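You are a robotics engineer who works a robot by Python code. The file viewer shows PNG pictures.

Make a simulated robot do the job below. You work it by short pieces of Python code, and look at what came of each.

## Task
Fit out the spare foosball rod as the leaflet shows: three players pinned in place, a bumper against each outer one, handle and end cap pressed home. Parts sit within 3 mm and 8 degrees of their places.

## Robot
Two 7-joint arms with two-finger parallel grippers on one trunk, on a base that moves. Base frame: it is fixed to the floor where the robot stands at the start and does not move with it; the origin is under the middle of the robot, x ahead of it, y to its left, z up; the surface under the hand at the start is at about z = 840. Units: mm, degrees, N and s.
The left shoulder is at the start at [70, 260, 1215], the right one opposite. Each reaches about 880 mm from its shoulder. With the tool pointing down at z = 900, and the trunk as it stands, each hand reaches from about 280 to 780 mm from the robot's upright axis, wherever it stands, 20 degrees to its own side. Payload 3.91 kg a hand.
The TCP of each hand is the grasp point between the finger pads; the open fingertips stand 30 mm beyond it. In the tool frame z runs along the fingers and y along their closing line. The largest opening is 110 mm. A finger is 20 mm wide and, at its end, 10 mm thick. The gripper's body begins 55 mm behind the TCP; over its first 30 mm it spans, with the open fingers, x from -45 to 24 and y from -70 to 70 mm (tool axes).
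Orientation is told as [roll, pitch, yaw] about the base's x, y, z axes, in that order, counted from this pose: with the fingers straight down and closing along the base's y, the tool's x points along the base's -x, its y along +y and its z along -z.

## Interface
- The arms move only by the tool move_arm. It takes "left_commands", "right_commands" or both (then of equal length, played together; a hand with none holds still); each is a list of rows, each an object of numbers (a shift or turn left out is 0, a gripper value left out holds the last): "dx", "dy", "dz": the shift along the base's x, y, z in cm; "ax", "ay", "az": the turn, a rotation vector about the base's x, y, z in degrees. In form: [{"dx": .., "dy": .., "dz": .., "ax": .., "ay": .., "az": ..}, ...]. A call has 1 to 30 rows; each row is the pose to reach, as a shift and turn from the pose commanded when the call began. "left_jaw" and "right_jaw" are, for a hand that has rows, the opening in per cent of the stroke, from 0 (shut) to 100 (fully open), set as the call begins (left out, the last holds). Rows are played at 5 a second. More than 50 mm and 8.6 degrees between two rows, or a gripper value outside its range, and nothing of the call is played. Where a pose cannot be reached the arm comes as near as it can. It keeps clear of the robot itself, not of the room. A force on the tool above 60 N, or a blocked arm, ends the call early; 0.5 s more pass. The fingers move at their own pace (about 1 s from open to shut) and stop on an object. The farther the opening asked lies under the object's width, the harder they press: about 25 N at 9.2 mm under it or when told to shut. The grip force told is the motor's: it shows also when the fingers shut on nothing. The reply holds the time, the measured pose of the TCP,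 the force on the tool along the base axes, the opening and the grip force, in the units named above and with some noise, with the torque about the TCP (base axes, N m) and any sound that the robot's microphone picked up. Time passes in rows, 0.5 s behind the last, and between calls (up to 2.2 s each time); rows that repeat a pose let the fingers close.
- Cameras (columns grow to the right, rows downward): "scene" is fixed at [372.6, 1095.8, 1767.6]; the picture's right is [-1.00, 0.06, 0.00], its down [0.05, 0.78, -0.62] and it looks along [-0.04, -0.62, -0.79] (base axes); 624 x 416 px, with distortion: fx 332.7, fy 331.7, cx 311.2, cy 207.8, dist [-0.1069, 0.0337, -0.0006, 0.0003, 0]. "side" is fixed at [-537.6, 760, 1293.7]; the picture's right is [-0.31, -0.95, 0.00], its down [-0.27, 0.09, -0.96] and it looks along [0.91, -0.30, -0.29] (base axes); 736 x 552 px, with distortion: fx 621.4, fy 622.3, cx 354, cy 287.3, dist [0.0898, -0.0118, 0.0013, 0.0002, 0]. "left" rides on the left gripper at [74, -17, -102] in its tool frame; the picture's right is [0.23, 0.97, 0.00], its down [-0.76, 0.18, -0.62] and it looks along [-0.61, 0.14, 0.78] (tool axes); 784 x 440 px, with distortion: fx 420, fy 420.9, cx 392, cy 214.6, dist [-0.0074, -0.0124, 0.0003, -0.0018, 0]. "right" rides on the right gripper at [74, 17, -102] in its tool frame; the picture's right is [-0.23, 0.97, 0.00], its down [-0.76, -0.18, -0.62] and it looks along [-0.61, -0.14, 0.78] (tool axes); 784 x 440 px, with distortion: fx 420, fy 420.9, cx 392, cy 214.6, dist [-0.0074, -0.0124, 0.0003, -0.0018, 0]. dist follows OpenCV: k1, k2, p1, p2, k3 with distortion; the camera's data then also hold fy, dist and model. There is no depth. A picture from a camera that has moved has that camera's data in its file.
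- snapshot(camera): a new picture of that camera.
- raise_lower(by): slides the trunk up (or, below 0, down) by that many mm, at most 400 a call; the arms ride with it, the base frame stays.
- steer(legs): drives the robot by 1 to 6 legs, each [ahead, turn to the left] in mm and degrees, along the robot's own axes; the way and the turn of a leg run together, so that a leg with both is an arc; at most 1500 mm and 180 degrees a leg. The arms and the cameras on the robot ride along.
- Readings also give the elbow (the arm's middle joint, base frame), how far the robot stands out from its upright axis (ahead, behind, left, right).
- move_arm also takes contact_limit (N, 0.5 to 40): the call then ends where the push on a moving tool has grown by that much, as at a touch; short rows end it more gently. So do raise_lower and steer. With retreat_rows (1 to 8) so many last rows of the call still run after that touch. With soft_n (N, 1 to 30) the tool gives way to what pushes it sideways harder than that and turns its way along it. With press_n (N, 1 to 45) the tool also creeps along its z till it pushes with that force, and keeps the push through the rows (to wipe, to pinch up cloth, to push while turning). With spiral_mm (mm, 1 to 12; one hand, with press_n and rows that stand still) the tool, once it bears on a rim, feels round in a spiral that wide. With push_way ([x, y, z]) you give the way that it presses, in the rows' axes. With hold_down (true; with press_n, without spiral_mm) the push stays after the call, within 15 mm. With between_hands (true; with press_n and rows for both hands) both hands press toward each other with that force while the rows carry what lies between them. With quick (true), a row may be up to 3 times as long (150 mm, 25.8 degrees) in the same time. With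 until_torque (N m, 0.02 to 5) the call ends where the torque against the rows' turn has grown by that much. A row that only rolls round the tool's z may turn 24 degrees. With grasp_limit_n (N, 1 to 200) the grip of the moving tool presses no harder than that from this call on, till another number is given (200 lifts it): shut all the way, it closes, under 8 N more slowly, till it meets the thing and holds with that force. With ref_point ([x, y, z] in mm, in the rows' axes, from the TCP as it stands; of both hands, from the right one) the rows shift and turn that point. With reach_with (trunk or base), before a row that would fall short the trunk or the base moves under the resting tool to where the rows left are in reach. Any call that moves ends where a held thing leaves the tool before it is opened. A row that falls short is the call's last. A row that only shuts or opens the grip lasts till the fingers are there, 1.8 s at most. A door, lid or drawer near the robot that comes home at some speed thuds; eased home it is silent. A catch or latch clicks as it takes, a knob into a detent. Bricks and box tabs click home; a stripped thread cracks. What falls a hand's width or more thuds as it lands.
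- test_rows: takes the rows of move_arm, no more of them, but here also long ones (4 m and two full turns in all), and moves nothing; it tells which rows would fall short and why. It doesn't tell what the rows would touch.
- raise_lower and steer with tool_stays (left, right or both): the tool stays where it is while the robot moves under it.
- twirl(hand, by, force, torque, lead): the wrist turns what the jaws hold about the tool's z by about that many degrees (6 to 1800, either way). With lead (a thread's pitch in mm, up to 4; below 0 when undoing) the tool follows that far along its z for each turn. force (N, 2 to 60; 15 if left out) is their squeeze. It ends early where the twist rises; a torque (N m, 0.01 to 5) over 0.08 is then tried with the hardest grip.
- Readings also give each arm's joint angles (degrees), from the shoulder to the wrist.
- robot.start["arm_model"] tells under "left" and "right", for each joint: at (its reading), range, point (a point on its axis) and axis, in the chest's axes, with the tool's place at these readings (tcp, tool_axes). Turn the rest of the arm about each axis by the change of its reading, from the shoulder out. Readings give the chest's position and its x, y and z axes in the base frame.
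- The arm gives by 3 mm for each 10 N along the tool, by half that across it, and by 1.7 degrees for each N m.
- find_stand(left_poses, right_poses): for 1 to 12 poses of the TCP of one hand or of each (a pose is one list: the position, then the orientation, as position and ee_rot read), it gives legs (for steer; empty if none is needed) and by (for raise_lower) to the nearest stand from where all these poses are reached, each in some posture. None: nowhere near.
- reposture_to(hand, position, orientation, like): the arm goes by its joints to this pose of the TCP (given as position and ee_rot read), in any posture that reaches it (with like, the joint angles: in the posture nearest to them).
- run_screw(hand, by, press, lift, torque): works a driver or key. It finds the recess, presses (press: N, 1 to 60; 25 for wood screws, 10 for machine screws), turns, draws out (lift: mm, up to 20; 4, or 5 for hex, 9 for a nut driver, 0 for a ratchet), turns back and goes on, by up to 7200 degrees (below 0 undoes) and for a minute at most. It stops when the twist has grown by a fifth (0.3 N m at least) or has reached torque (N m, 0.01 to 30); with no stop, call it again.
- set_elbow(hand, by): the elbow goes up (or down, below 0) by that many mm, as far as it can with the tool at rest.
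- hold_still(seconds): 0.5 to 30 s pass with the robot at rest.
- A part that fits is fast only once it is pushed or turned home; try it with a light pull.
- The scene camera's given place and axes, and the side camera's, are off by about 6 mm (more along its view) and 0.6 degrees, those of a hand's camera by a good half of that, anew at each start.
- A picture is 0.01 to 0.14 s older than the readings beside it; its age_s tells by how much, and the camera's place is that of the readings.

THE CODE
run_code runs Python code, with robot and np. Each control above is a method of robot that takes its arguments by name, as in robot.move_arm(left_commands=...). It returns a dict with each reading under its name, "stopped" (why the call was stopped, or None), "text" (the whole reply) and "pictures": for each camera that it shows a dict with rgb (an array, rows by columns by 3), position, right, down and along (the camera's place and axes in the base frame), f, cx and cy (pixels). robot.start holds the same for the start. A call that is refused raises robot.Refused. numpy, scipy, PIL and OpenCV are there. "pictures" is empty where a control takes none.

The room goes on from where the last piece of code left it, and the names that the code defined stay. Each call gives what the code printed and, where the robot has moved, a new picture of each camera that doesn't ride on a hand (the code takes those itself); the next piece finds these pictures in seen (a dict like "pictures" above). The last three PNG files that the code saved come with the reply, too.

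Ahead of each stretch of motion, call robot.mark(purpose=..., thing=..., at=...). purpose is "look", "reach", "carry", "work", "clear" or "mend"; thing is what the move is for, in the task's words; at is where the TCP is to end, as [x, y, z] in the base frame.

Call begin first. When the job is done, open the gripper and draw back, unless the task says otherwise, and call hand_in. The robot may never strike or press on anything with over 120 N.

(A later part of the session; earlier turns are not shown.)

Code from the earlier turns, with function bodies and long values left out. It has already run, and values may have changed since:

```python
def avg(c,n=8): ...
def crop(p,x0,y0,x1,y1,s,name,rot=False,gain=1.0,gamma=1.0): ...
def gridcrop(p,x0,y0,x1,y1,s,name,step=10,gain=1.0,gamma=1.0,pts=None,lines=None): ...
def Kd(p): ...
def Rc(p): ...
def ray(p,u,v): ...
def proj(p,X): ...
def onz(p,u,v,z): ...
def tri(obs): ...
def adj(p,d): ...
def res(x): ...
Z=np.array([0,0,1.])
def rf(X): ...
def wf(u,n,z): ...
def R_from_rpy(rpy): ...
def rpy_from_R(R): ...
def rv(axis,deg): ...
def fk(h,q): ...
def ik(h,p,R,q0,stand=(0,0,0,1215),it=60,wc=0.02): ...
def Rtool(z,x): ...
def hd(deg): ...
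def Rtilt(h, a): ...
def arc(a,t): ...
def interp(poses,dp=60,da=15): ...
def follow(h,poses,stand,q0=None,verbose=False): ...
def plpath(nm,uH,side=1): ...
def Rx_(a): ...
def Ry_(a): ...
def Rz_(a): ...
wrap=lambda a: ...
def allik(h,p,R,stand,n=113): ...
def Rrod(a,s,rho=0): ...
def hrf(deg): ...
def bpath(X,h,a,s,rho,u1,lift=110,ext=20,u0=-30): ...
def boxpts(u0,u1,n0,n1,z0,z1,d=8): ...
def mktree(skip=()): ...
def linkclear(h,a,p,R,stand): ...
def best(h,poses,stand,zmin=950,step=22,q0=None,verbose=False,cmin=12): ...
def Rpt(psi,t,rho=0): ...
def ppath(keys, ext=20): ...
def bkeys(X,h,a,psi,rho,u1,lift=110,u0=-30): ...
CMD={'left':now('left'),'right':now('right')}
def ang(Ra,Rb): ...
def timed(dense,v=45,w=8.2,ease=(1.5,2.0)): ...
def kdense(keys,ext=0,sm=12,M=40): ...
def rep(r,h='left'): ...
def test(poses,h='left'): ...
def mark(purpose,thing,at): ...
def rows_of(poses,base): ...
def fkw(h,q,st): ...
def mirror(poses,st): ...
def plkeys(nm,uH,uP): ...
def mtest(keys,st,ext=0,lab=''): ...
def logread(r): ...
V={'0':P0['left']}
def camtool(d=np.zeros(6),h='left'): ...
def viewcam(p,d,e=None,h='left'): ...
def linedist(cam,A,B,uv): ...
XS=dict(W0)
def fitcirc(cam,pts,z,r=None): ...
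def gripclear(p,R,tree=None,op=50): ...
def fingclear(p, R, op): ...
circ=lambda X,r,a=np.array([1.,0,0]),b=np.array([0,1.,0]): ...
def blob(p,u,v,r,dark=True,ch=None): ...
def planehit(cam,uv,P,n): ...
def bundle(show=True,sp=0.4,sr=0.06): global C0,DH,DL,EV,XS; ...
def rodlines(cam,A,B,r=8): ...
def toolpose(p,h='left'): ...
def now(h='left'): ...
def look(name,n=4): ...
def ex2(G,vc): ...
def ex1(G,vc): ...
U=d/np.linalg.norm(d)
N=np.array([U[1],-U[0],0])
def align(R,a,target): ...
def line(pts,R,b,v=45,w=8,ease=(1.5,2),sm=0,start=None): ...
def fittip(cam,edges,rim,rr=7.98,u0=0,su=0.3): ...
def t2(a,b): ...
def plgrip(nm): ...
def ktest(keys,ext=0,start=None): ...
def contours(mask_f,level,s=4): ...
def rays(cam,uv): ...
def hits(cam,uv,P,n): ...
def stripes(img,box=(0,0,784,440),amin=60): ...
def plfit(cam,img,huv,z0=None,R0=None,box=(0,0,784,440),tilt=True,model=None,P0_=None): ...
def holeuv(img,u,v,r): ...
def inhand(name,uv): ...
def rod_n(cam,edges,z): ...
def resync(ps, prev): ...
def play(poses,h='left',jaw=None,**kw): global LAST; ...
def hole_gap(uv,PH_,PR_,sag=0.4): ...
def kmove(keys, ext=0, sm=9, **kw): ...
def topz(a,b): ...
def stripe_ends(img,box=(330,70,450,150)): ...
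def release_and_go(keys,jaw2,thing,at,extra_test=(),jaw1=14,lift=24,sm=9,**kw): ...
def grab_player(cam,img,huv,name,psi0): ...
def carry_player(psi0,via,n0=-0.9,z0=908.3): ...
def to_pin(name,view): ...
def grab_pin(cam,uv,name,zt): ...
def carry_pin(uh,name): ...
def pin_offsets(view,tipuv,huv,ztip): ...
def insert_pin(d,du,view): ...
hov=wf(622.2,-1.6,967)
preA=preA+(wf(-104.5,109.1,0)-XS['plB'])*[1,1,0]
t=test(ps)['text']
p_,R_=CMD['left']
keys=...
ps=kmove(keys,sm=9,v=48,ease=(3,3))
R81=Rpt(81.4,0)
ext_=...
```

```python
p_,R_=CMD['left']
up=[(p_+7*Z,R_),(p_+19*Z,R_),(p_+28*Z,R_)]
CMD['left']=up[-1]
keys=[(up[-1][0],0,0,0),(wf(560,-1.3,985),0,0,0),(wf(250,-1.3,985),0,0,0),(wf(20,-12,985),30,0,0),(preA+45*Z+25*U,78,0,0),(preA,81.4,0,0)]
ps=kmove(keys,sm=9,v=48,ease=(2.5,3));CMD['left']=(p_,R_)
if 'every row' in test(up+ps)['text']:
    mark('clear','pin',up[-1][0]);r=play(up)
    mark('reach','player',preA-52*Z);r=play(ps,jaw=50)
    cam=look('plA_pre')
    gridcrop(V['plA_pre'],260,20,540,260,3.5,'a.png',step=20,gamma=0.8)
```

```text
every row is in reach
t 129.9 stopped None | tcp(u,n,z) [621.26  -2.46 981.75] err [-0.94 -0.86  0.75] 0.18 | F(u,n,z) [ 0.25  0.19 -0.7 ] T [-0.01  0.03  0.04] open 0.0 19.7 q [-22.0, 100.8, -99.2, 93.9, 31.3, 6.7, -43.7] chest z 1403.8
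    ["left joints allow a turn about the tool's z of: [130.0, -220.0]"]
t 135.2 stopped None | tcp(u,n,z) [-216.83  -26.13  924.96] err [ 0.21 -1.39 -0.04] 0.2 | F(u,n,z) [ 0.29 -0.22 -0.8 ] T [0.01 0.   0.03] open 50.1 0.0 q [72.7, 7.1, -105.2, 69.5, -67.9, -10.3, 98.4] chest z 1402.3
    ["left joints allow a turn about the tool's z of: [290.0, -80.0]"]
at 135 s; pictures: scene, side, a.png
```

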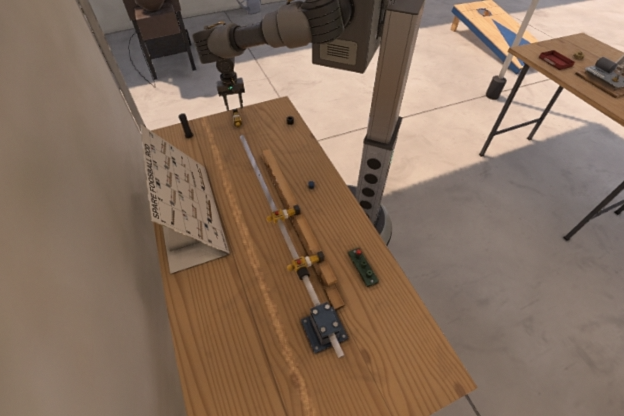

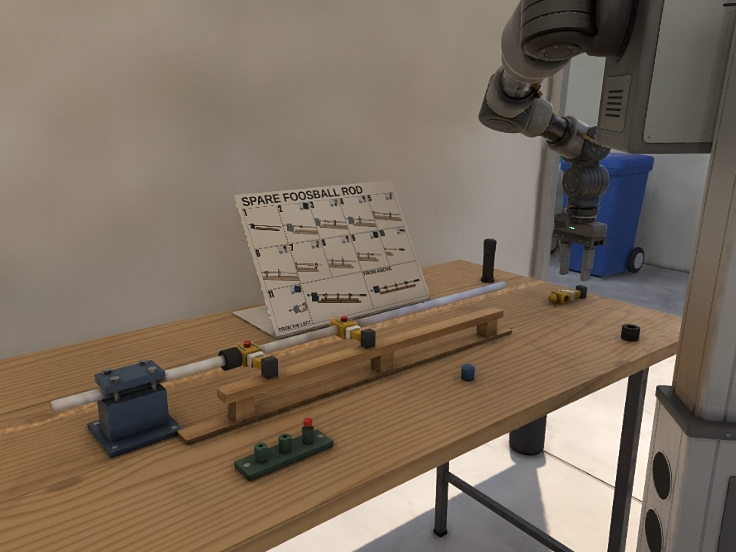

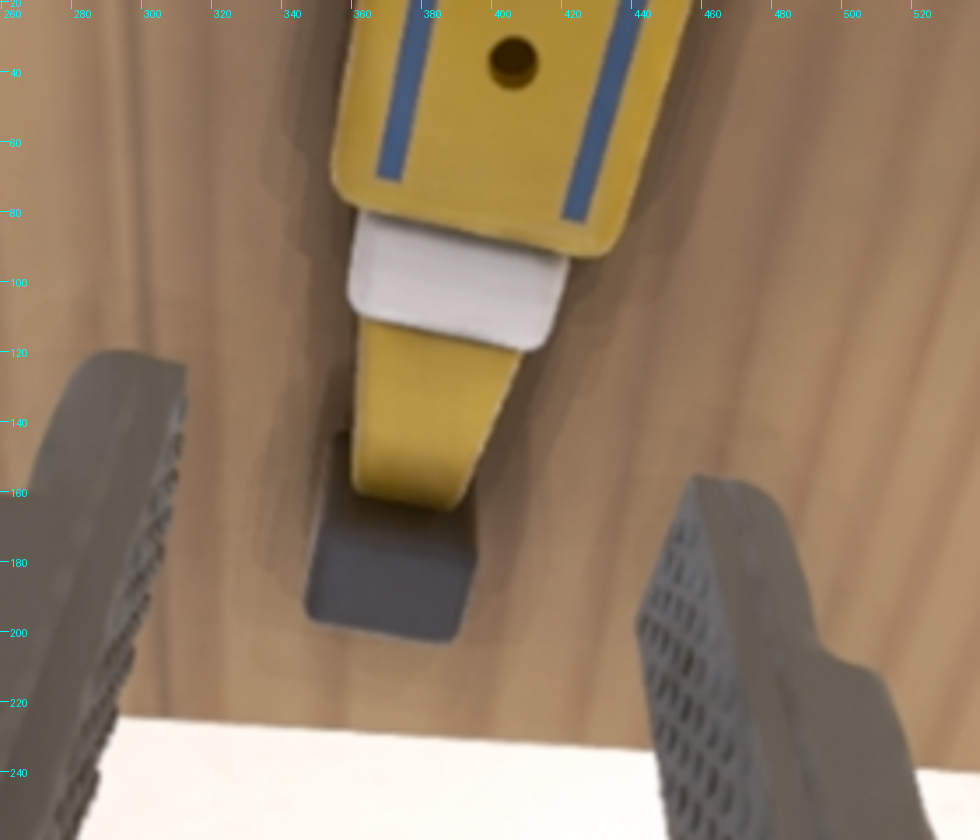

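```python
img=V['plA_pre'];hu,ax=holeuv(img,406,37,7);print(hu,ax)
R0=np.array([hrf(81.4),np.cross(Z,hrf(81.4)),Z]).T
P,R,x,e=plfit(cam,img,hu,R0=R0,P0_=onz(cam,*hu,865));L=R[:,0]*[1,1,0];L/=np.linalg.norm(L)
print(rf(P),rf(onz(cam,*hu,864.6)),x,e,np.degrees(np.arctan2(L@U,L@N)))
```

```text
[406.23  37.49] (14.43596363067627, 15.39478588104248)
[-181.96  -19.96  864.37] [-181.91  -20.01  864.6 ] [0.01 0.67 0.86 0.58] 0.053 82.25852388988744
at 135 s; pictures: none, as the robot has not moved
```

```python
cam,psiA=grab_player(cam,img,(406,37),'plA_in',82.2)
gridcrop(V['plA_in'],280,0,520,220,4,'a.png',step=20,gamma=0.8)
```

```text
hole [-181.96  -19.96  864.37] [-181.91  -20.01  864.6 ] [0.01 0.67 0.06 0.58] 0.053 psi 82.25865239990075 offset [1.38 0.26 0.04]
[[155, 185, 171, 127, 166, 87]]
t 136.6 stopped None | tcp(u,n,z) [-215.4   -23.29  872.83] err [-1.86  0.17 -0.19] 0.15 | F(u,n,z) [-0.53 -0.29 -0.2 ] T [-0.05 -0.01 -0.01] open 50.1 0.0 q [67.6, 4.8, -107.3, 60.2, -62.6, -10.3, 92.7] chest z 1402.3
    ["left joints allow a turn about the tool's z of: [290.0, -230.0]"]
t 137.5 stopped None | tcp(u,n,z) [-215.58  -23.12  872.62] err [-2.03  0.34 -0.4 ] 0.17 | F(u,n,z) [-0.64  0.31  0.8 ] T [ 0.02  0.04 -0.02] open 24.0 25.1 q [67.6, 4.7, -107.3, 60.0, -62.5, -10.2, 92.6] chest z 1402.3
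    ["left joints allow a turn about the tool's z of: [290.0, -230.0]"]
at 138 s; pictures: scene, side, a.png
```

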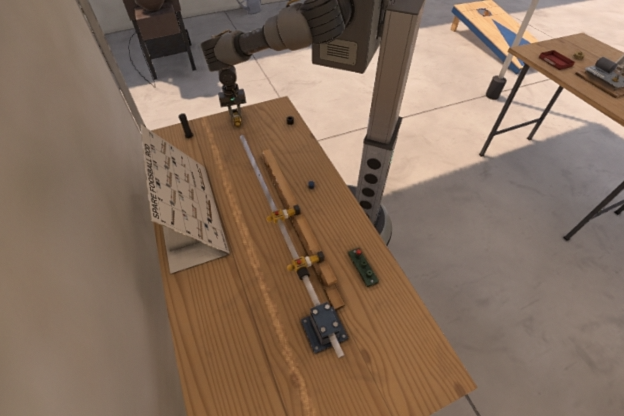

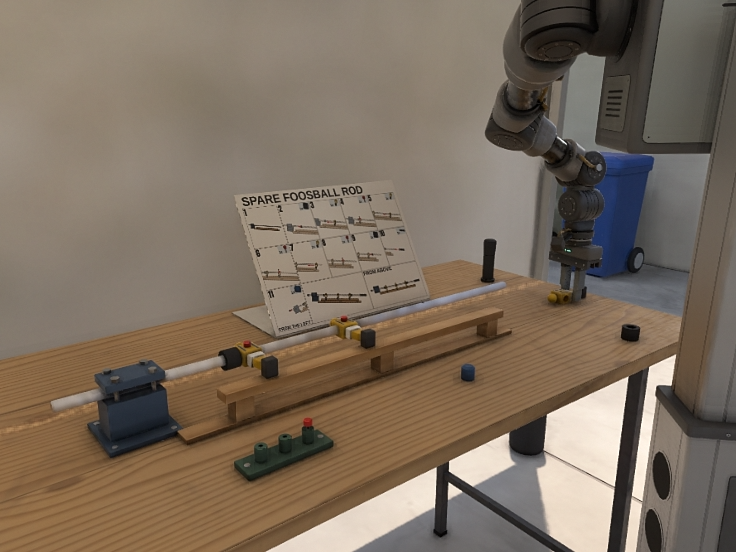

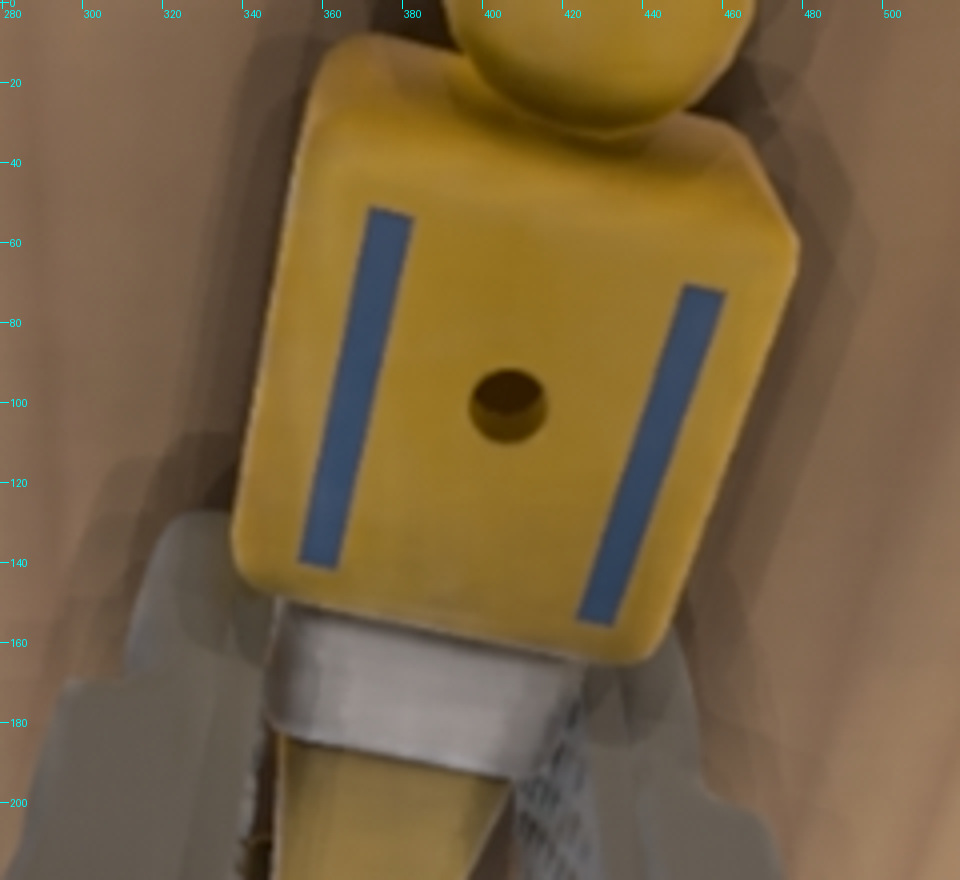

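```python
PH,PR=inhand('plA_in',(406.5,101))
PB=PH-13*PR[:,2];RP=align(Rpt(0,-1.5),PR[:,1] if (Rpt(0,0)@PR[:,1])@U>0 else -PR[:,1],U)
print(PB,ang(RP,Rpt(0,-1.5)))
ps=carry_player(psiA,[(wf(-130,-31,929),35,-0.7,0)],z0=907.9)
for q in ps: print(np.round(rf(q[0]),1),np.round(rf(q[0]+q[1]@PB),1),gripclear(*q,op=24))
test(ps+[(ps[-1][0]+264*U,RP)])
```

```text
hole px [406.62 101.05] in tool [32.88  0.06  8.73] rot [ 0.07 -0.23  0.29  0.45] 0.032
[32.93  0.05 21.73] 0.3016398828596501
[-213.5  -23.5  882.1] [-181.   -18.6  860.3] [155, 186, 173, 131, 179, 96]
[-210.7  -23.7  907.7] [-178.5  -17.   886. ] [155, 192, 180, 141, 179, 122]
[-197.   -25.   916.6] [-166.   -13.9  894.7] [156, 198, 182, 133, 180, 130]
[-182.4  -26.3  920. ] [-153.3  -11.2  898.1] [158, 204, 177, 124, 164, 134]
[-167.7  -27.6  922.6] [-140.9   -8.7  900.7] [142, 200, 165, 117, 147, 136]
[-152.8  -28.9  925. ] [-128.9   -6.6  903. ] [126, 185, 155, 113, 130, 139]
[-137.4  -30.   927.2] [-116.8   -4.7  905.1] [111, 170, 147, 111, 113, 141]
[-120.9  -31.   928.9] [-103.9   -3.2  906.7] [98, 156, 139, 111, 96, 143]
[-103.1  -31.7  930. ] [-90.   -1.8 907.7] [85, 141, 133, 110, 78, 144]
[-84.5 -32.2 930.9] [-75.6  -1.  908.5] [76, 129, 128, 108, 60, 144]
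[-65.4 -32.7 931.6] [-60.9  -0.6 909.1] [71, 119, 125, 107, 44, 145]
[-47.2 -33.1 932. ] [-46.3  -0.8 909.5] [69, 114, 124, 106, 30, 145]
[-29.8 -33.3 931. ] [-30.   -0.9 908.4] [68, 112, 123, 105, 20, 144]
[-23.8 -33.3 930.5] [-24.   -0.9 907.9] [68, 111, 122, 105, 19, 144]
every row is in reach
at 138 s; pictures: scene, side
```

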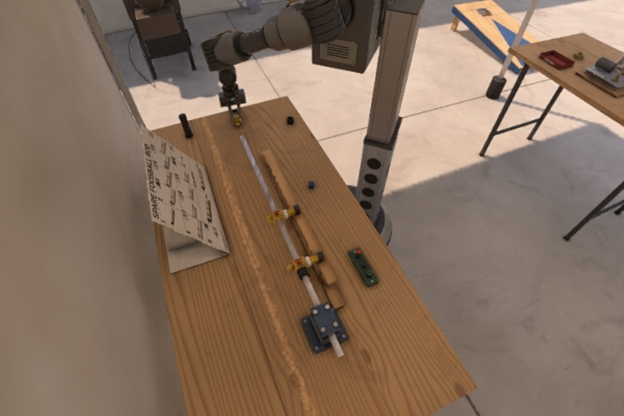

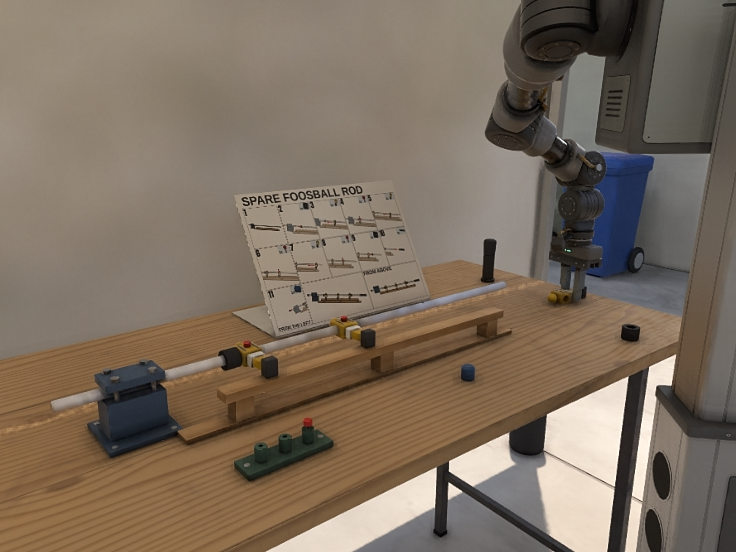

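```python
mark('carry','player',wf(240,-33,930));r=play(ps)
cam=look('plA_tip')
PH2,PR2=inhand('plA_tip',(406.5,101))
print([k for k in V.keys()])
gridcrop(V['plA_tip'],160,0,520,220,2.7,'a.png',step=20,gamma=0.8)
```

```text
t 140.8 stopped None | tcp(u,n,z) [-26.09 -33.76 930.68] err [-2.33 -0.51  0.2 ] 0.26 | F(u,n,z) [-0.33  0.63 -0.7 ] T [0. 0. 0.] open 24.0 24.5 q [78.8, 29.4, -122.6, 111.6, -56.0, -21.0, 32.0] chest z 1402.7
    ["left joints allow a turn about the tool's z of: [210.0, -140.0]"]
hole px [406.61 101.07] in tool [32.87  0.07  8.78] rot [-0.04 -0.17  0.26  0.43] 0.031
['0', '1', '2', '3', '4', '5', '6', '7', '8', '9', '10', '11', '12', '13', '14', '15', '16', '17', '18', '19', '20', '21', '22', '23', '24', '25', '26', '27', '28', '29', '30', '31r', '31', '32', '33', '34', '35', '36', 'p1hov', 'p1press', 'plA_pre', 'plA_in', 'plA_tip']
at 141 s; pictures: scene, side, a.png
```

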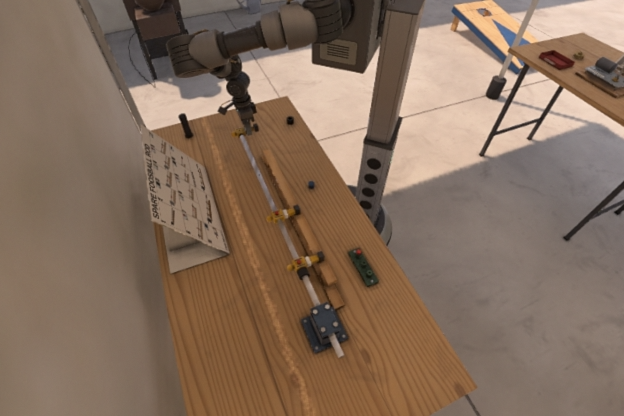

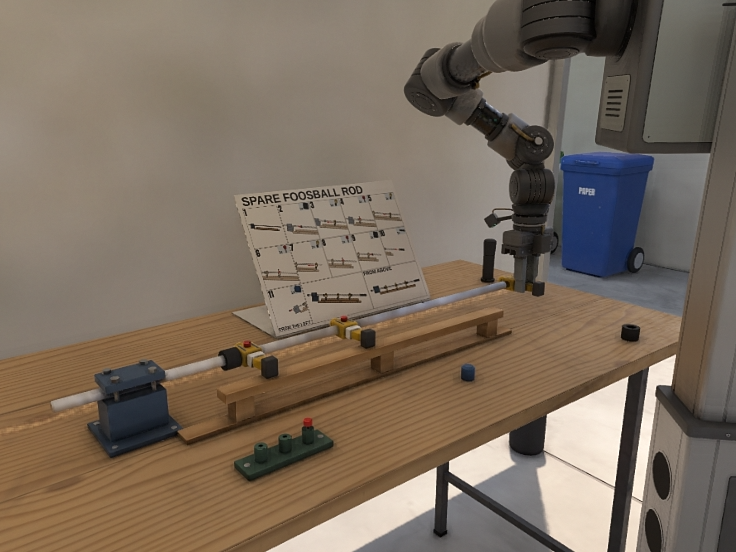

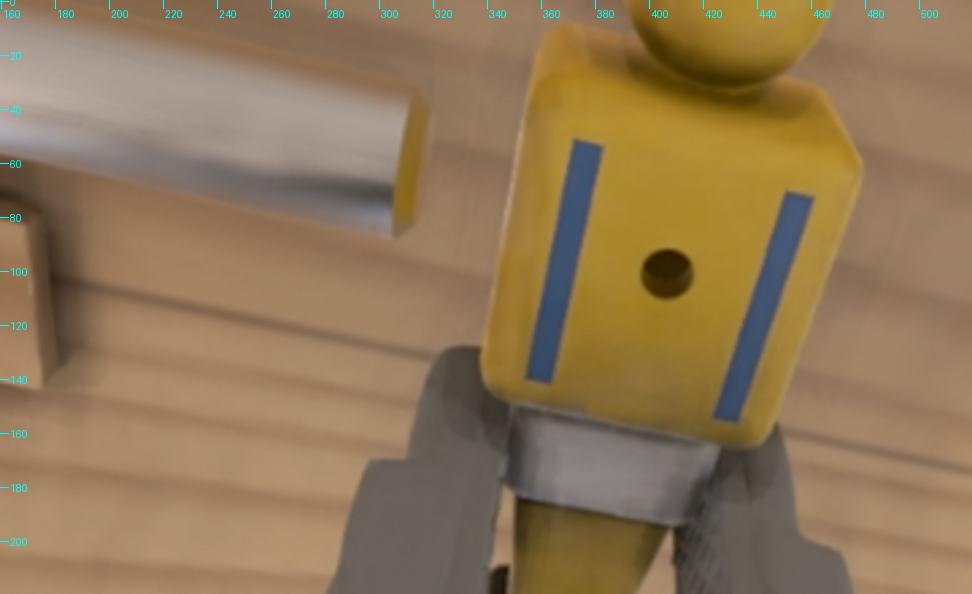

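```python
p_,R_=toolpose(V['plA_tip'])
B=p_+R_@PB;print(rf(B))
```

```text
[-26.26  -1.51 907.96]
at 141 s; pictures: none, as the robot has not moved
```

```python
L=rodlines(cam,B+20*U,B+110*U,8)
gridcrop(V['plA_tip'],180,0,380,110,5,'a.png',step=20,gamma=0.8,lines=L)
im=V['plA_tip']['rgb'].astype(float)
for x in (220,260,295):
    col=im[:100,x-1:x+2].mean(1);d=col[:,0]-col[:,2]
    print(x,[ (round(np.interp(x,l[::-1,0],l[::-1,1]),1)) for l in L]);print(np.round(d[5:95]).astype(int).tolist())
```

```text
220 [np.float64(70.1), np.float64(8.6)]
[56, 57, 58, 61, 63, 64, 63, 62, 59, 57, 53, 49, 45, 40, 35, 32, 30, 28, 25, 25, 25, 25, 24, 25, 25, 25, 26, 25, 25, 26, 26, 26, 26, 25, 26, 26, 26, 26, 27, 27, 27, 26, 26, 26, 26, 26, 25, 25, 24, 22, 21, 19, 16, 15, 13, 11, 11, 11, 14, 16, 20, 24, 29, 35, 43, 51, 57, 61, 61, 63, 63, 64, 65, 65, 65, 66, 66, 67, 67, 68, 68, 68, 68, 68, 69, 69, 69, 69, 69, 68]
260 [np.float64(79.0), np.float64(18.2)]
[51, 51, 51, 50, 51, 52, 52, 52, 51, 52, 53, 54, 57, 60, 61, 61, 60, 58, 55, 52, 48, 44, 40, 36, 33, 30, 28, 27, 26, 25, 24, 25, 25, 26, 26, 26, 25, 26, 25, 26, 26, 26, 25, 26, 26, 26, 26, 26, 26, 26, 26, 26, 27, 27, 27, 26, 24, 22, 21, 18, 15, 13, 11, 9, 8, 8, 9, 11, 14, 19, 23, 29, 35, 45, 53, 58, 60, 60, 61, 61, 61, 62, 62, 63, 63, 64, 64, 64, 64, 65]
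295 [np.float64(86.8), np.float64(26.6)]
[57, 56, 55, 53, 52, 51, 51, 51, 52, 52, 51, 51, 50, 50, 50, 51, 50, 50, 50, 52, 54, 58, 61, 62, 61, 58, 56, 53, 50, 46, 43, 39, 36, 34, 32, 30, 29, 28, 27, 26, 26, 26, 26, 26, 26, 26, 26, 26, 25, 26, 25, 25, 25, 24, 24, 24, 24, 24, 24, 23, 21, 19, 16, 13, 12, 10, 8, 6, 5, 4, 2, 1, 0, 0, 1, 3, 8, 13, 18, 25, 34, 44, 55, 61, 63, 63, 62, 60, 60, 58]
at 141 s; pictures: a.png
```

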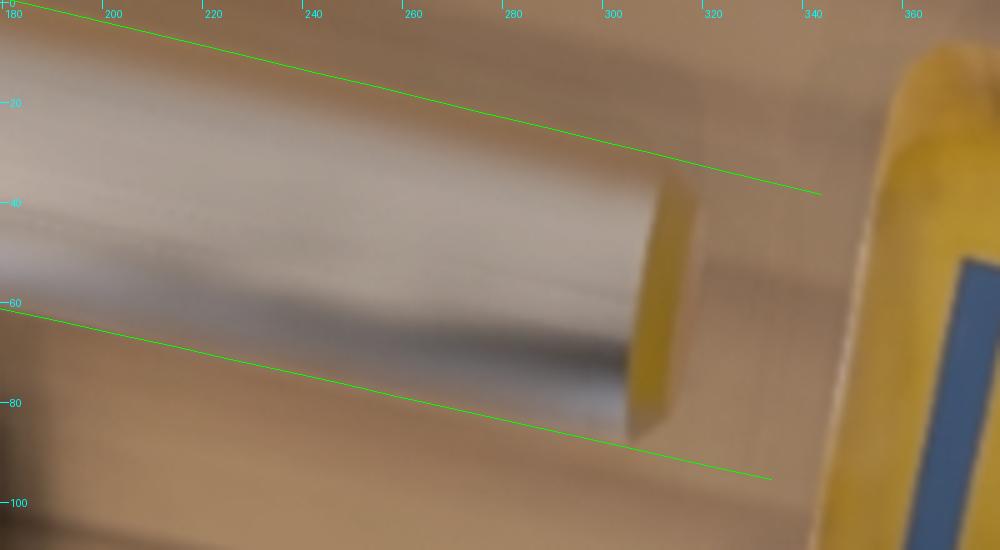

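```python
mark('work','player',wf(240,-33,930))
r=play(line([wf(24,-0.9,907.9)],RP,PB,v=4.8,ease=(1,1)),contact_limit=10)
cam=look('plA_on');PH2,PR2=inhand('plA_on',(406.5,101))
gridcrop(V['plA_on'],160,0,620,220,2.1,'a.png',step=20,gamma=0.8)
```

```text
t 143.6 stopped None | tcp(u,n,z) [ 22.57 -34.04 929.91] err [-1.67 -0.79 -0.57] 0.15 | F(u,n,z) [-0.15 -0.48  0.  ] T [-0.03 -0.02  0.02] open 24.0 24.8 q [78.5, 35.3, -125.2, 117.9, -54.5, -25.5, 30.7] chest z 1403.7
    ["left joints allow a turn about the tool's z of: [200.0, -140.0]"]
hole px [406.63 101.08] in tool [32.87  0.08  8.8 ] rot [-0.06 -0.27  0.24  0.43] 0.029
at 144 s; pictures: scene, side, a.png
```

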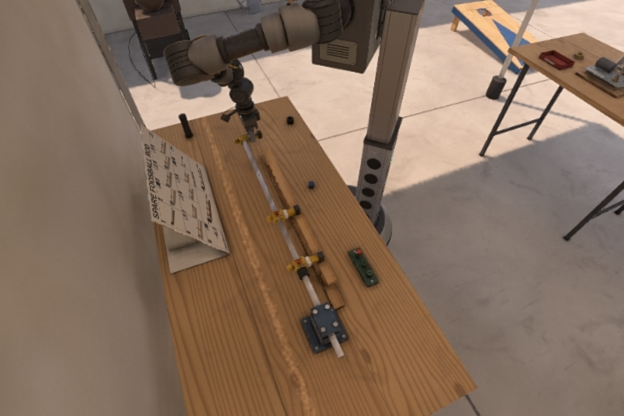

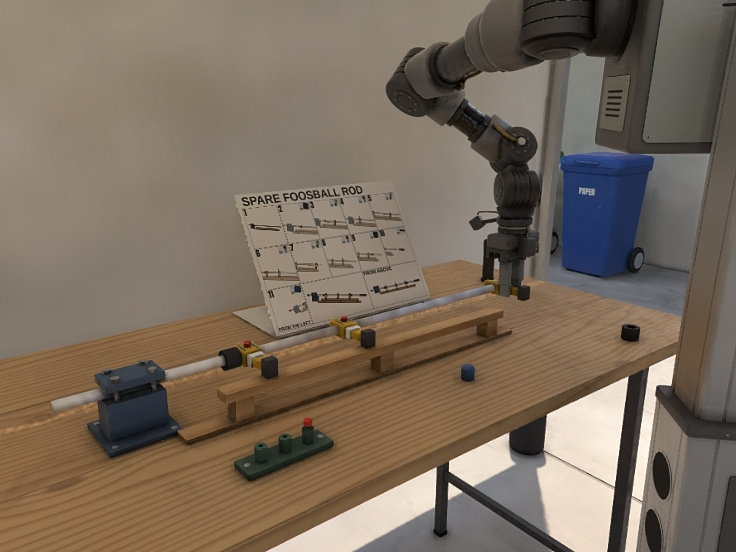

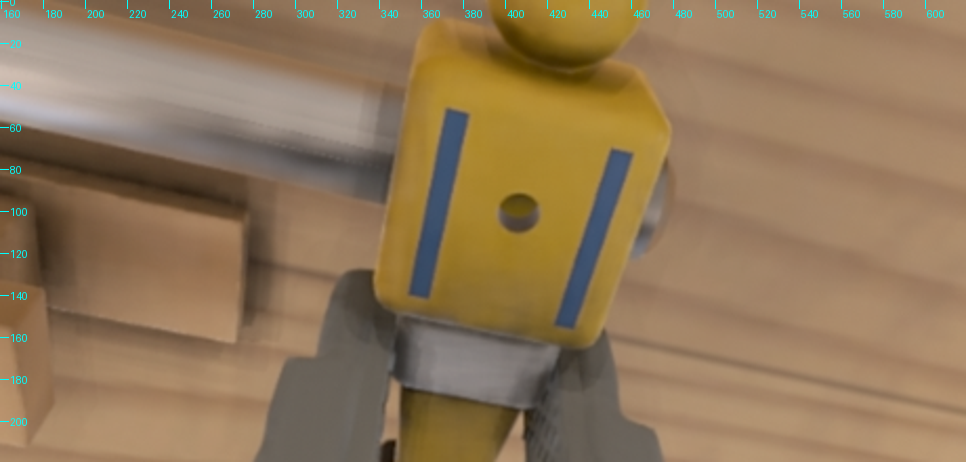

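```python
ps=line([wf(213.5,-0.9,908.4)],RP,PB,v=22,ease=(2,2.5))
if 'every row' in test(ps)['text']:
    r=play(ps)
    cam=look('plA_h');PH2,PR2=inhand('plA_h',(406.5,101))
    gridcrop(V['plA_h'],240,20,440,140,5,'a.png',step=10,gamma=0.8)
```

```text
every row is in reach
t 146.3 stopped None | tcp(u,n,z) [212.78 -32.85 929.99] err [-0.96  0.41 -0.99] 0.29 | F(u,n,z) [0.34 0.23 0.2 ] T [-0.07 -0.    0.02] open 24.0 25.1 q [66.0, 69.0, -123.1, 130.3, -46.5, -38.2, 1.7] chest z 1403.4
    ["left joints allow a turn about the tool's z of: [170.0, -170.0]"]
hole px [406.62 101.11] in tool [32.84  0.08  8.82] rot [-0.02 -0.27  0.24  0.47] 0.032
at 146 s; pictures: scene, side, a.png
```

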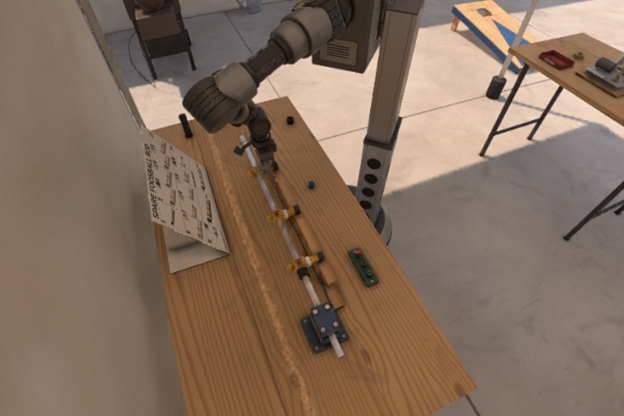

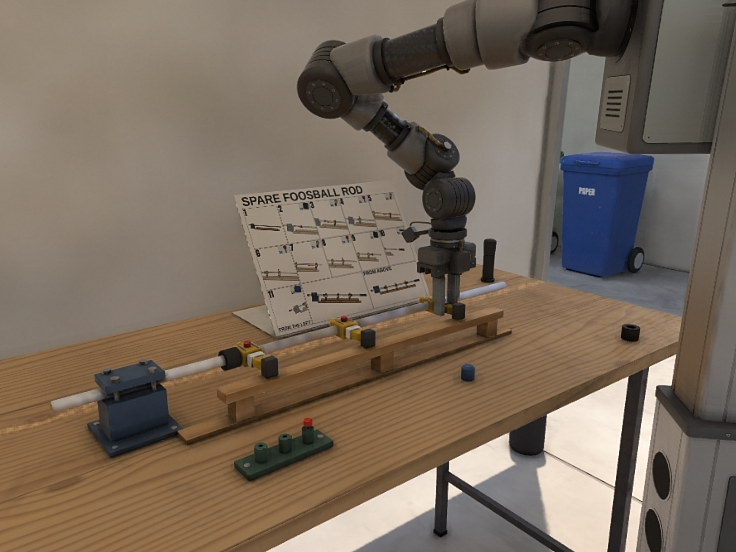

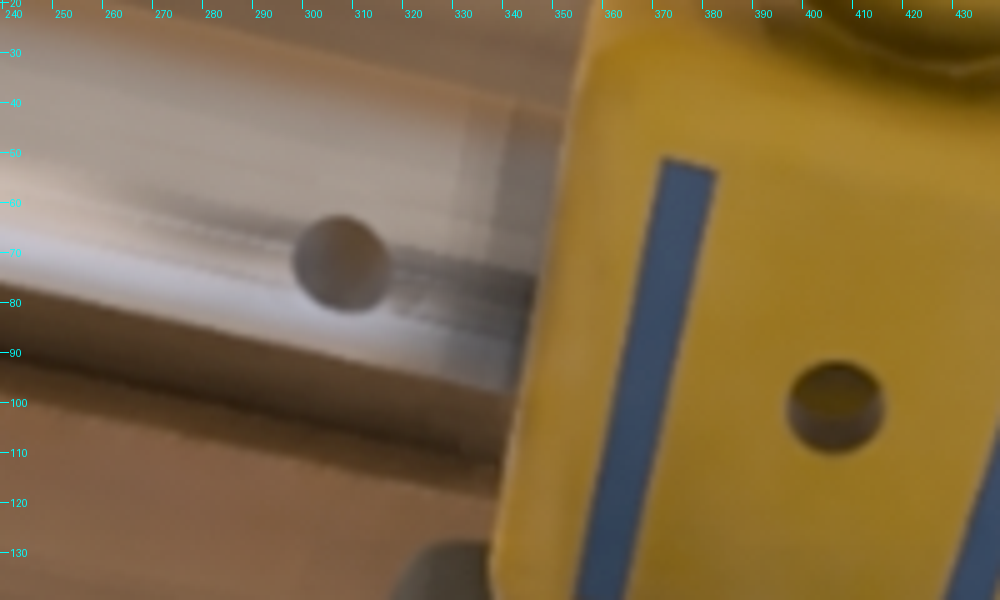

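```python
d=hole_gap((307.7,72.3),PH2,PR2);print(d)
p_,R_=CMD['left'];Bc=p_+R_@PB
R2=align(Rpt(0,0.4),PR[:,1] if (Rpt(0,0)@PR[:,1])@U>0 else -PR[:,1],U)
assert 24<abs(d[1])<31
ps=line([Bc+abs(d[1])*U+0.6*Z],R2,PB,v=8,ease=(1,2))
r=play(ps)
cam=look('plA_set',6);PH2,PR2=inhand('plA_set',(406.5,101))
gridcrop(V['plA_set'],385,80,430,125,16,'a.png',step=5,gamma=0.6)
```

```text
[-0.54 27.84 -5.6 ]
t 147.8 stopped None | tcp(u,n,z) [240.13 -34.45 929.59] err [-1.44 -0.47 -0.91] 0.38 | F(u,n,z) [-0.25 -0.19  0.2 ] T [0.05 0.01 0.03] open 24.0 24.3 q [62.9, 74.0, -123.4, 131.1, -41.4, -41.4, -5.7] chest z 1403.4
    ["left joints allow a turn about the tool's z of: [160.0, -170.0]"]
hole px [406.67 101.71] in tool [32.8   0.08  8.79] rot [ 0.01 -0.45  0.23  0.46] 0.033
at 148 s; pictures: scene, side, a.png
```

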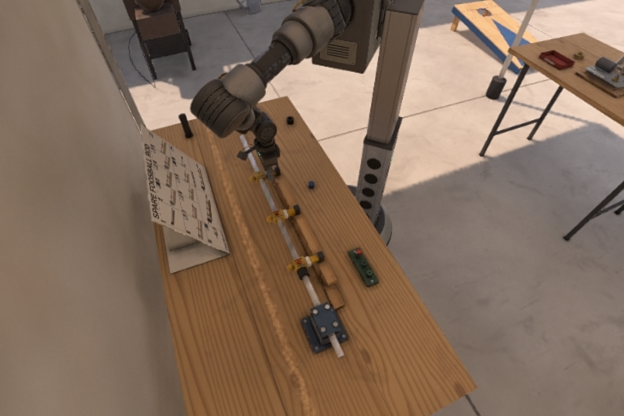

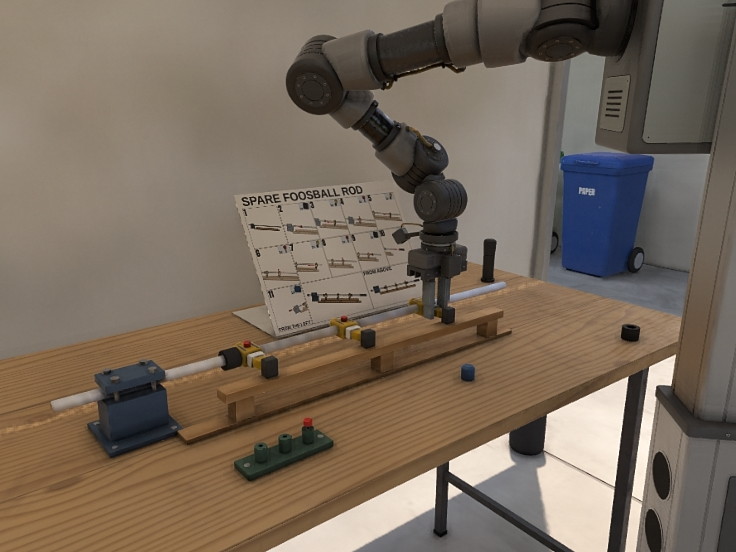

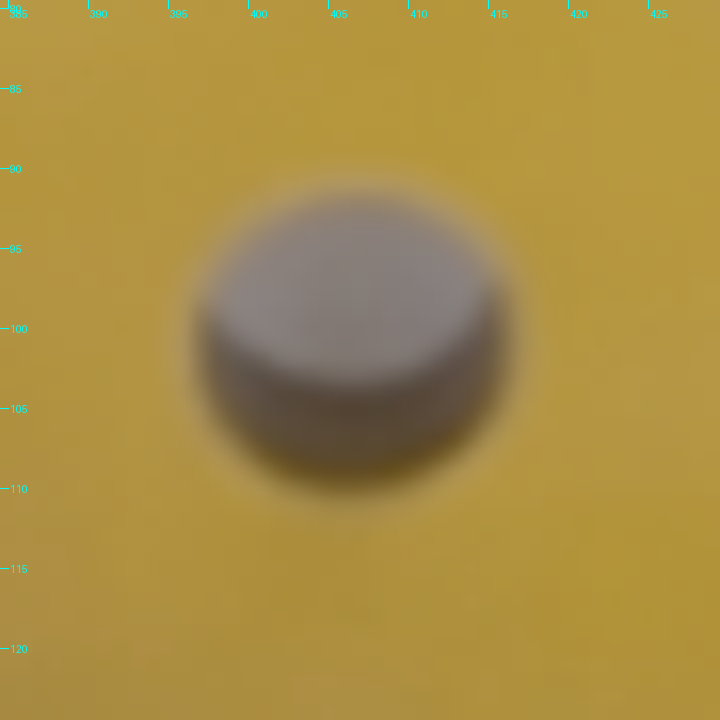

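```python
p_,R_=CMD['left'];pin=XS['pin3'].copy();pin[2]=933
ktest([(p_+52*Z,0,0.2,0),(pin+45*Z,0,0,0),(pin,0,0,0),(pin-29*Z,0,0,0),(pin+70*Z,0,0,0),(wf(250,-15,1008),0,0,0),(wf(241,-1,992),0,0,0),(wf(241,-1,950),0,0,0)],0,(p_,0,0.4,0))
ps=kmove([(p_,0,0.4,0),(p_+52*Z,0,0.2,0),(pin+45*Z,0,0,0),(pin,0,0,0)],ease=(2.5,2.5),v=42,sm=7)
for q in ps: print(np.round(rf(q[0]),1),gripclear(*q,op=40))
back=[(pin-29*Z,Rpt(0,0)),(pin+70*Z,Rpt(0,0))]+[(pin+70*Z+(wf(250,-15,1008)-pin-70*Z)*f,Rpt(0,0)) for f in np.linspace(0.1,1,10)]+[(wf(241,-1,950),Rpt(0,0))]
test(ps+back)
```

```text
[1, 5, 6, 7, 8, 12, 13, 14] every row is in reach
[241.6 -34.  938.4] [77, 119, 132, 114, 16, 152]
[241.9 -34.1 962. ] [100, 140, 155, 137, 28, 176]
[271.3 -45.8 978.8] [119, 161, 172, 152, 48, 193]
[307.9 -60.3 980.7] [124, 169, 176, 154, 57, 195]
[344.5 -74.8 981. ] [129, 170, 179, 154, 57, 195]
[381.2 -89.3 980.8] [135, 172, 182, 154, 57, 195]
[ 417.8 -103.8  980.5] [141, 175, 186, 154, 58, 194]
[ 454.4 -118.3  980.1] [141, 179, 192, 156, 63, 194]
[ 491.  -132.9  979.6] [143, 185, 196, 158, 70, 194]
[ 527.6 -147.4  979. ] [146, 190, 197, 162, 80, 193]
[ 564.3 -161.9  978.1] [150, 180, 199, 166, 72, 192]
[ 600.8 -176.4  976. ] [148, 176, 201, 171, 64, 190]
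[ 634.5 -189.7  964.4] [136, 165, 192, 161, 52, 178]
[ 635.7 -190.2  940.9] [113, 142, 169, 138, 29, 155]
[ 635.7 -190.2  933. ] [105, 134, 161, 130, 21, 147]
every row is in reach
at 148 s; pictures: scene, side
```

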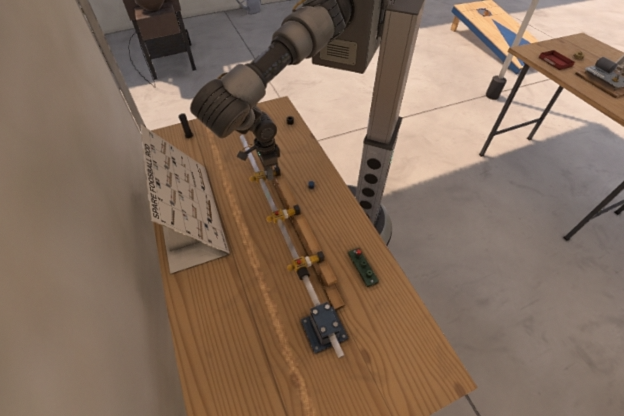

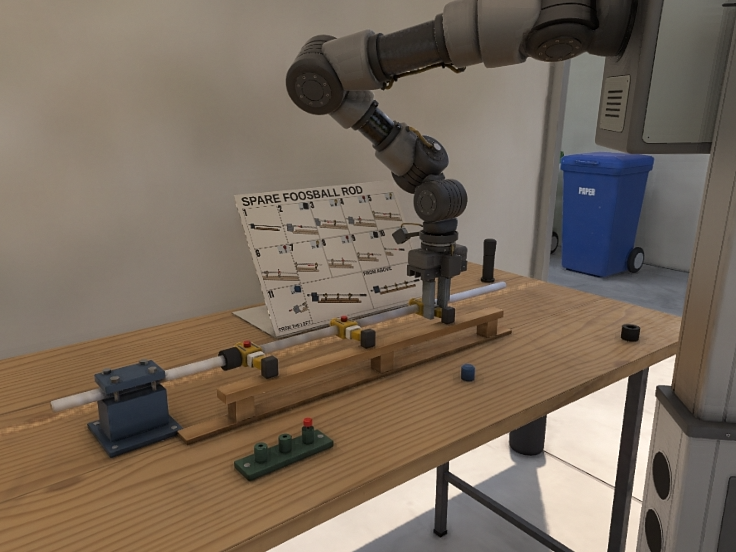

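```python
cam=to_pin('pin3','pin3_pre')
gridcrop(V['pin3_prer'],385,80,430,125,8,'b.png',step=5,gamma=0.6)
gridcrop(V['pin3_pre'],300,60,470,220,5,'a.png',step=10,gamma=0.8)
```

```text
15 [16, 28, 48, 57, 57, 57, 58, 63, 70, 80, 72, 64, 52, 29, 21]
every row is in reach
t 148.6 stopped None | tcp(u,n,z) [240.25 -34.18 929.39] err [-1.33 -0.2  -1.11] 0.39 | F(u,n,z) [-0.23  0.66  0.2 ] T [-0.01  0.03  0.01] open 40.0 0.0 q [62.9, 74.0, -123.4, 131.0, -41.4, -41.3, -5.8] chest z 1403.4
    ["left joints allow a turn about the tool's z of: [160.0, -170.0]"]
t 152.1 stopped None | tcp(u,n,z) [ 633.37 -190.63  932.75] err [-2.3  -0.42 -0.25] 0.15 | F(u,n,z) [-0.29  0.53 -0.1 ] T [-0.    0.01  0.01] open 40.0 0.0 q [-26.7, 79.3, -121.3, 95.6, 59.4, -12.4, -55.6] chest z 1400.4
    ["left joints allow a turn about the tool's z of: [120.0, -230.0]"]
at 152 s; pictures: scene, side, b.png, a.png
```

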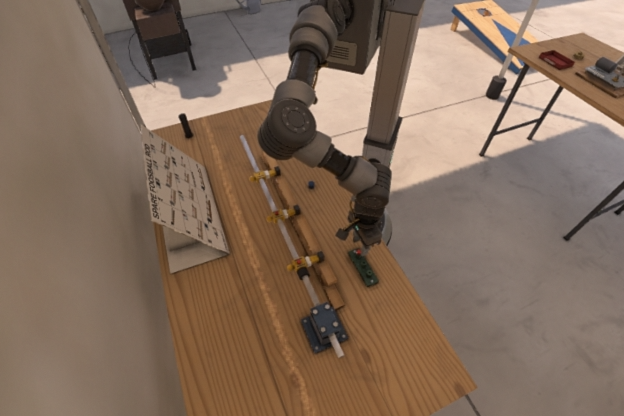

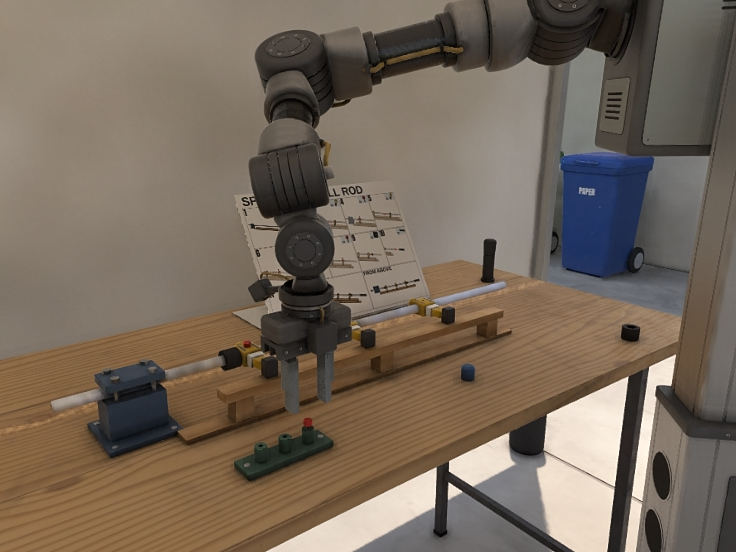

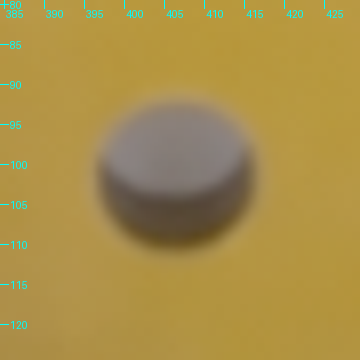

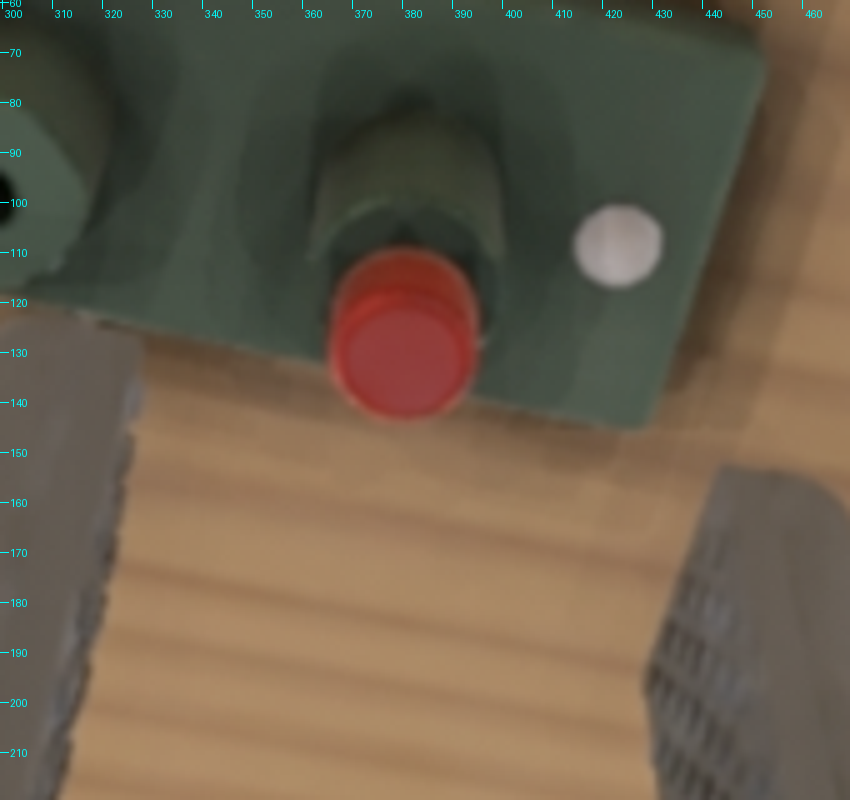

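```python
cam=grab_pin(cam,(380.5,132),'pin3_in',906.3)
gridcrop(V['pin3_in'],330,80,440,190,8,'a.png',step=10,gamma=0.7)
```

```text
pin [ 634.13 -190.56  880.7 ] off [2.3  0.42 0.25]
t 153.5 stopped None | tcp(u,n,z) [ 634.95 -189.94  904.56] err [-1.48  0.2  -1.74] 0.1 | F(u,n,z) [-0.16 -0.16 -0.2 ] T [-0.    0.04  0.  ] open 24.2 0.0 q [-25.5, 76.6, -119.8, 91.2, 56.2, -12.8, -52.8] chest z 1400.4
    ["left joints allow a turn about the tool's z of: [120.0, -230.0]"]
t 154.3 stopped None | tcp(u,n,z) [ 635.07 -190.14  906.44] err [-1.37 -0.    0.14] 0.22 | F(u,n,z) [-1.1  -0.18  1.4 ] T [ 0.02  0.02 -0.02] open 10.5 25.0 q [-25.5, 76.6, -119.8, 91.3, 56.2, -12.7, -52.8] chest z 1400.4
    ["left joints allow a turn about the tool's z of: [120.0, -230.0]"]
at 154 s; pictures: scene, side, a.png
```

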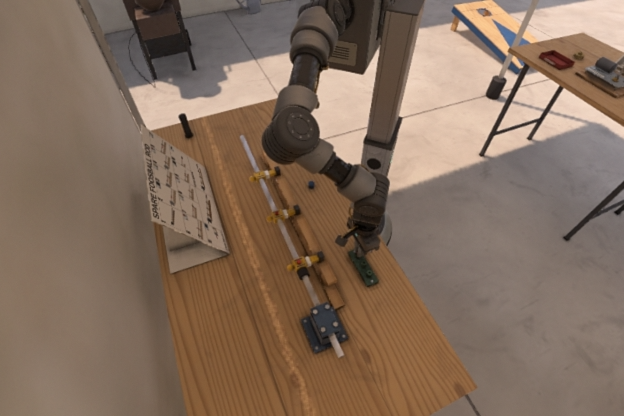

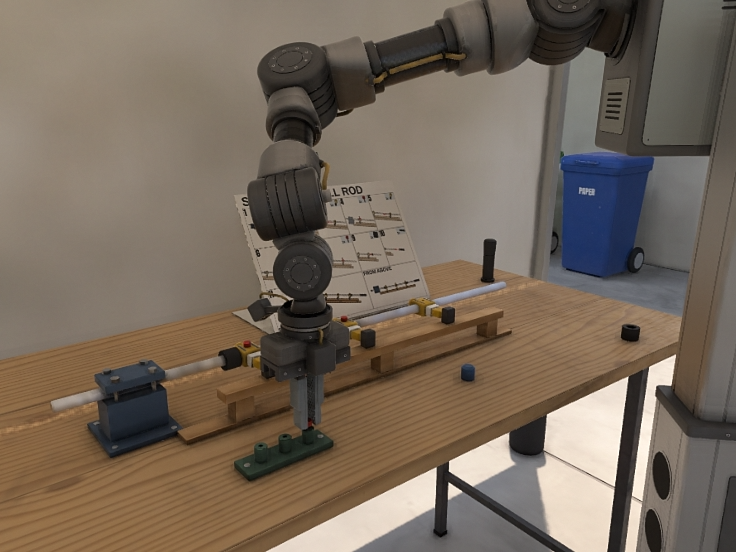

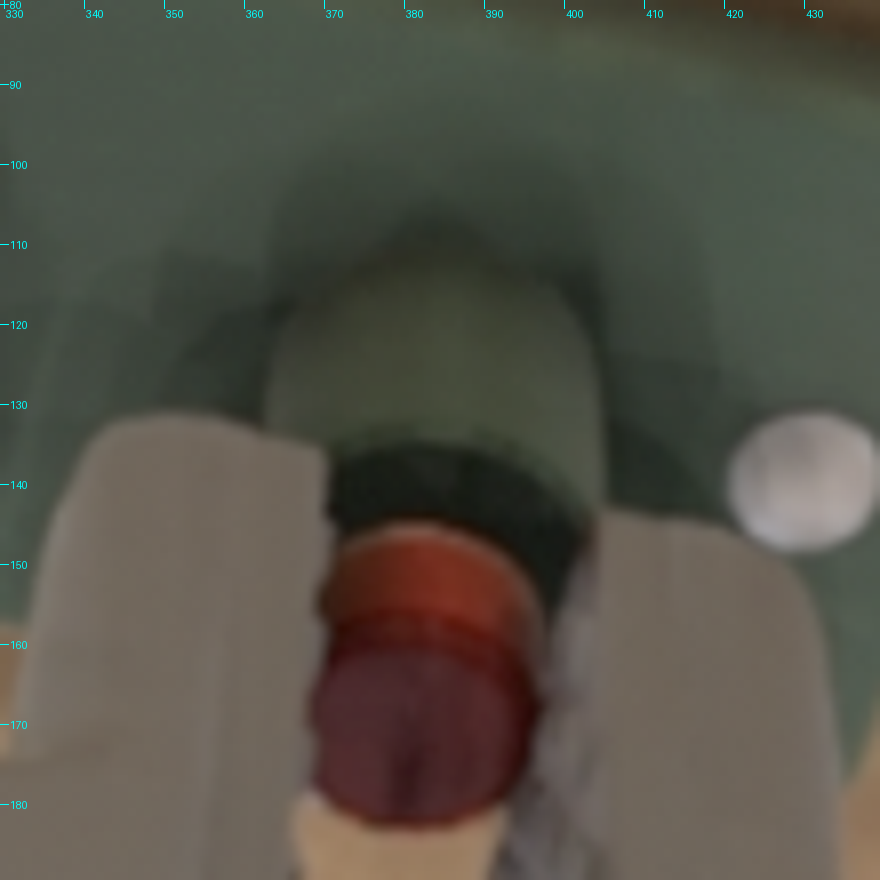

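```python
p_=CMD['left'][0];hov=wf(241.6,-1.3,994)
XB=XS['bumpB'].copy();XB[2]=856
def cp(zc,nmid):
    ks=[(p_,0,0,0),(p_+40*Z,0,0,0),(np.r_[p_[:2],zc]+10*N-15*U,0,0,0),(wf(430,nmid,zc),0,0,0),(hov+6*Z-15*N+25*U,0,0,0),(hov,0,0,0)]
    return kmove(ks,sm=7,ease=(4,3),v=42)
for zc,nm in [(985,-110),(1000,-95),(995,-50),(985,-150)]:
    ps=cp(zc,nm);print(zc,nm,len(ps))
    test(ps+[(hov-42*Z,Rpt(0,0)),(hov,Rpt(0,0)),(wf(100,-10,990),Rpt(0,0)),(wf(-50,-10,990),Rpt(30,0)),(preA,Rpt(81,0))])
```

```text
985 -110 16
every row is in reach
1000 -95 16
every row is in reach
995 -50 16
every row is in reach
985 -150 16
every row is in reach
at 154 s; pictures: scene, side
```

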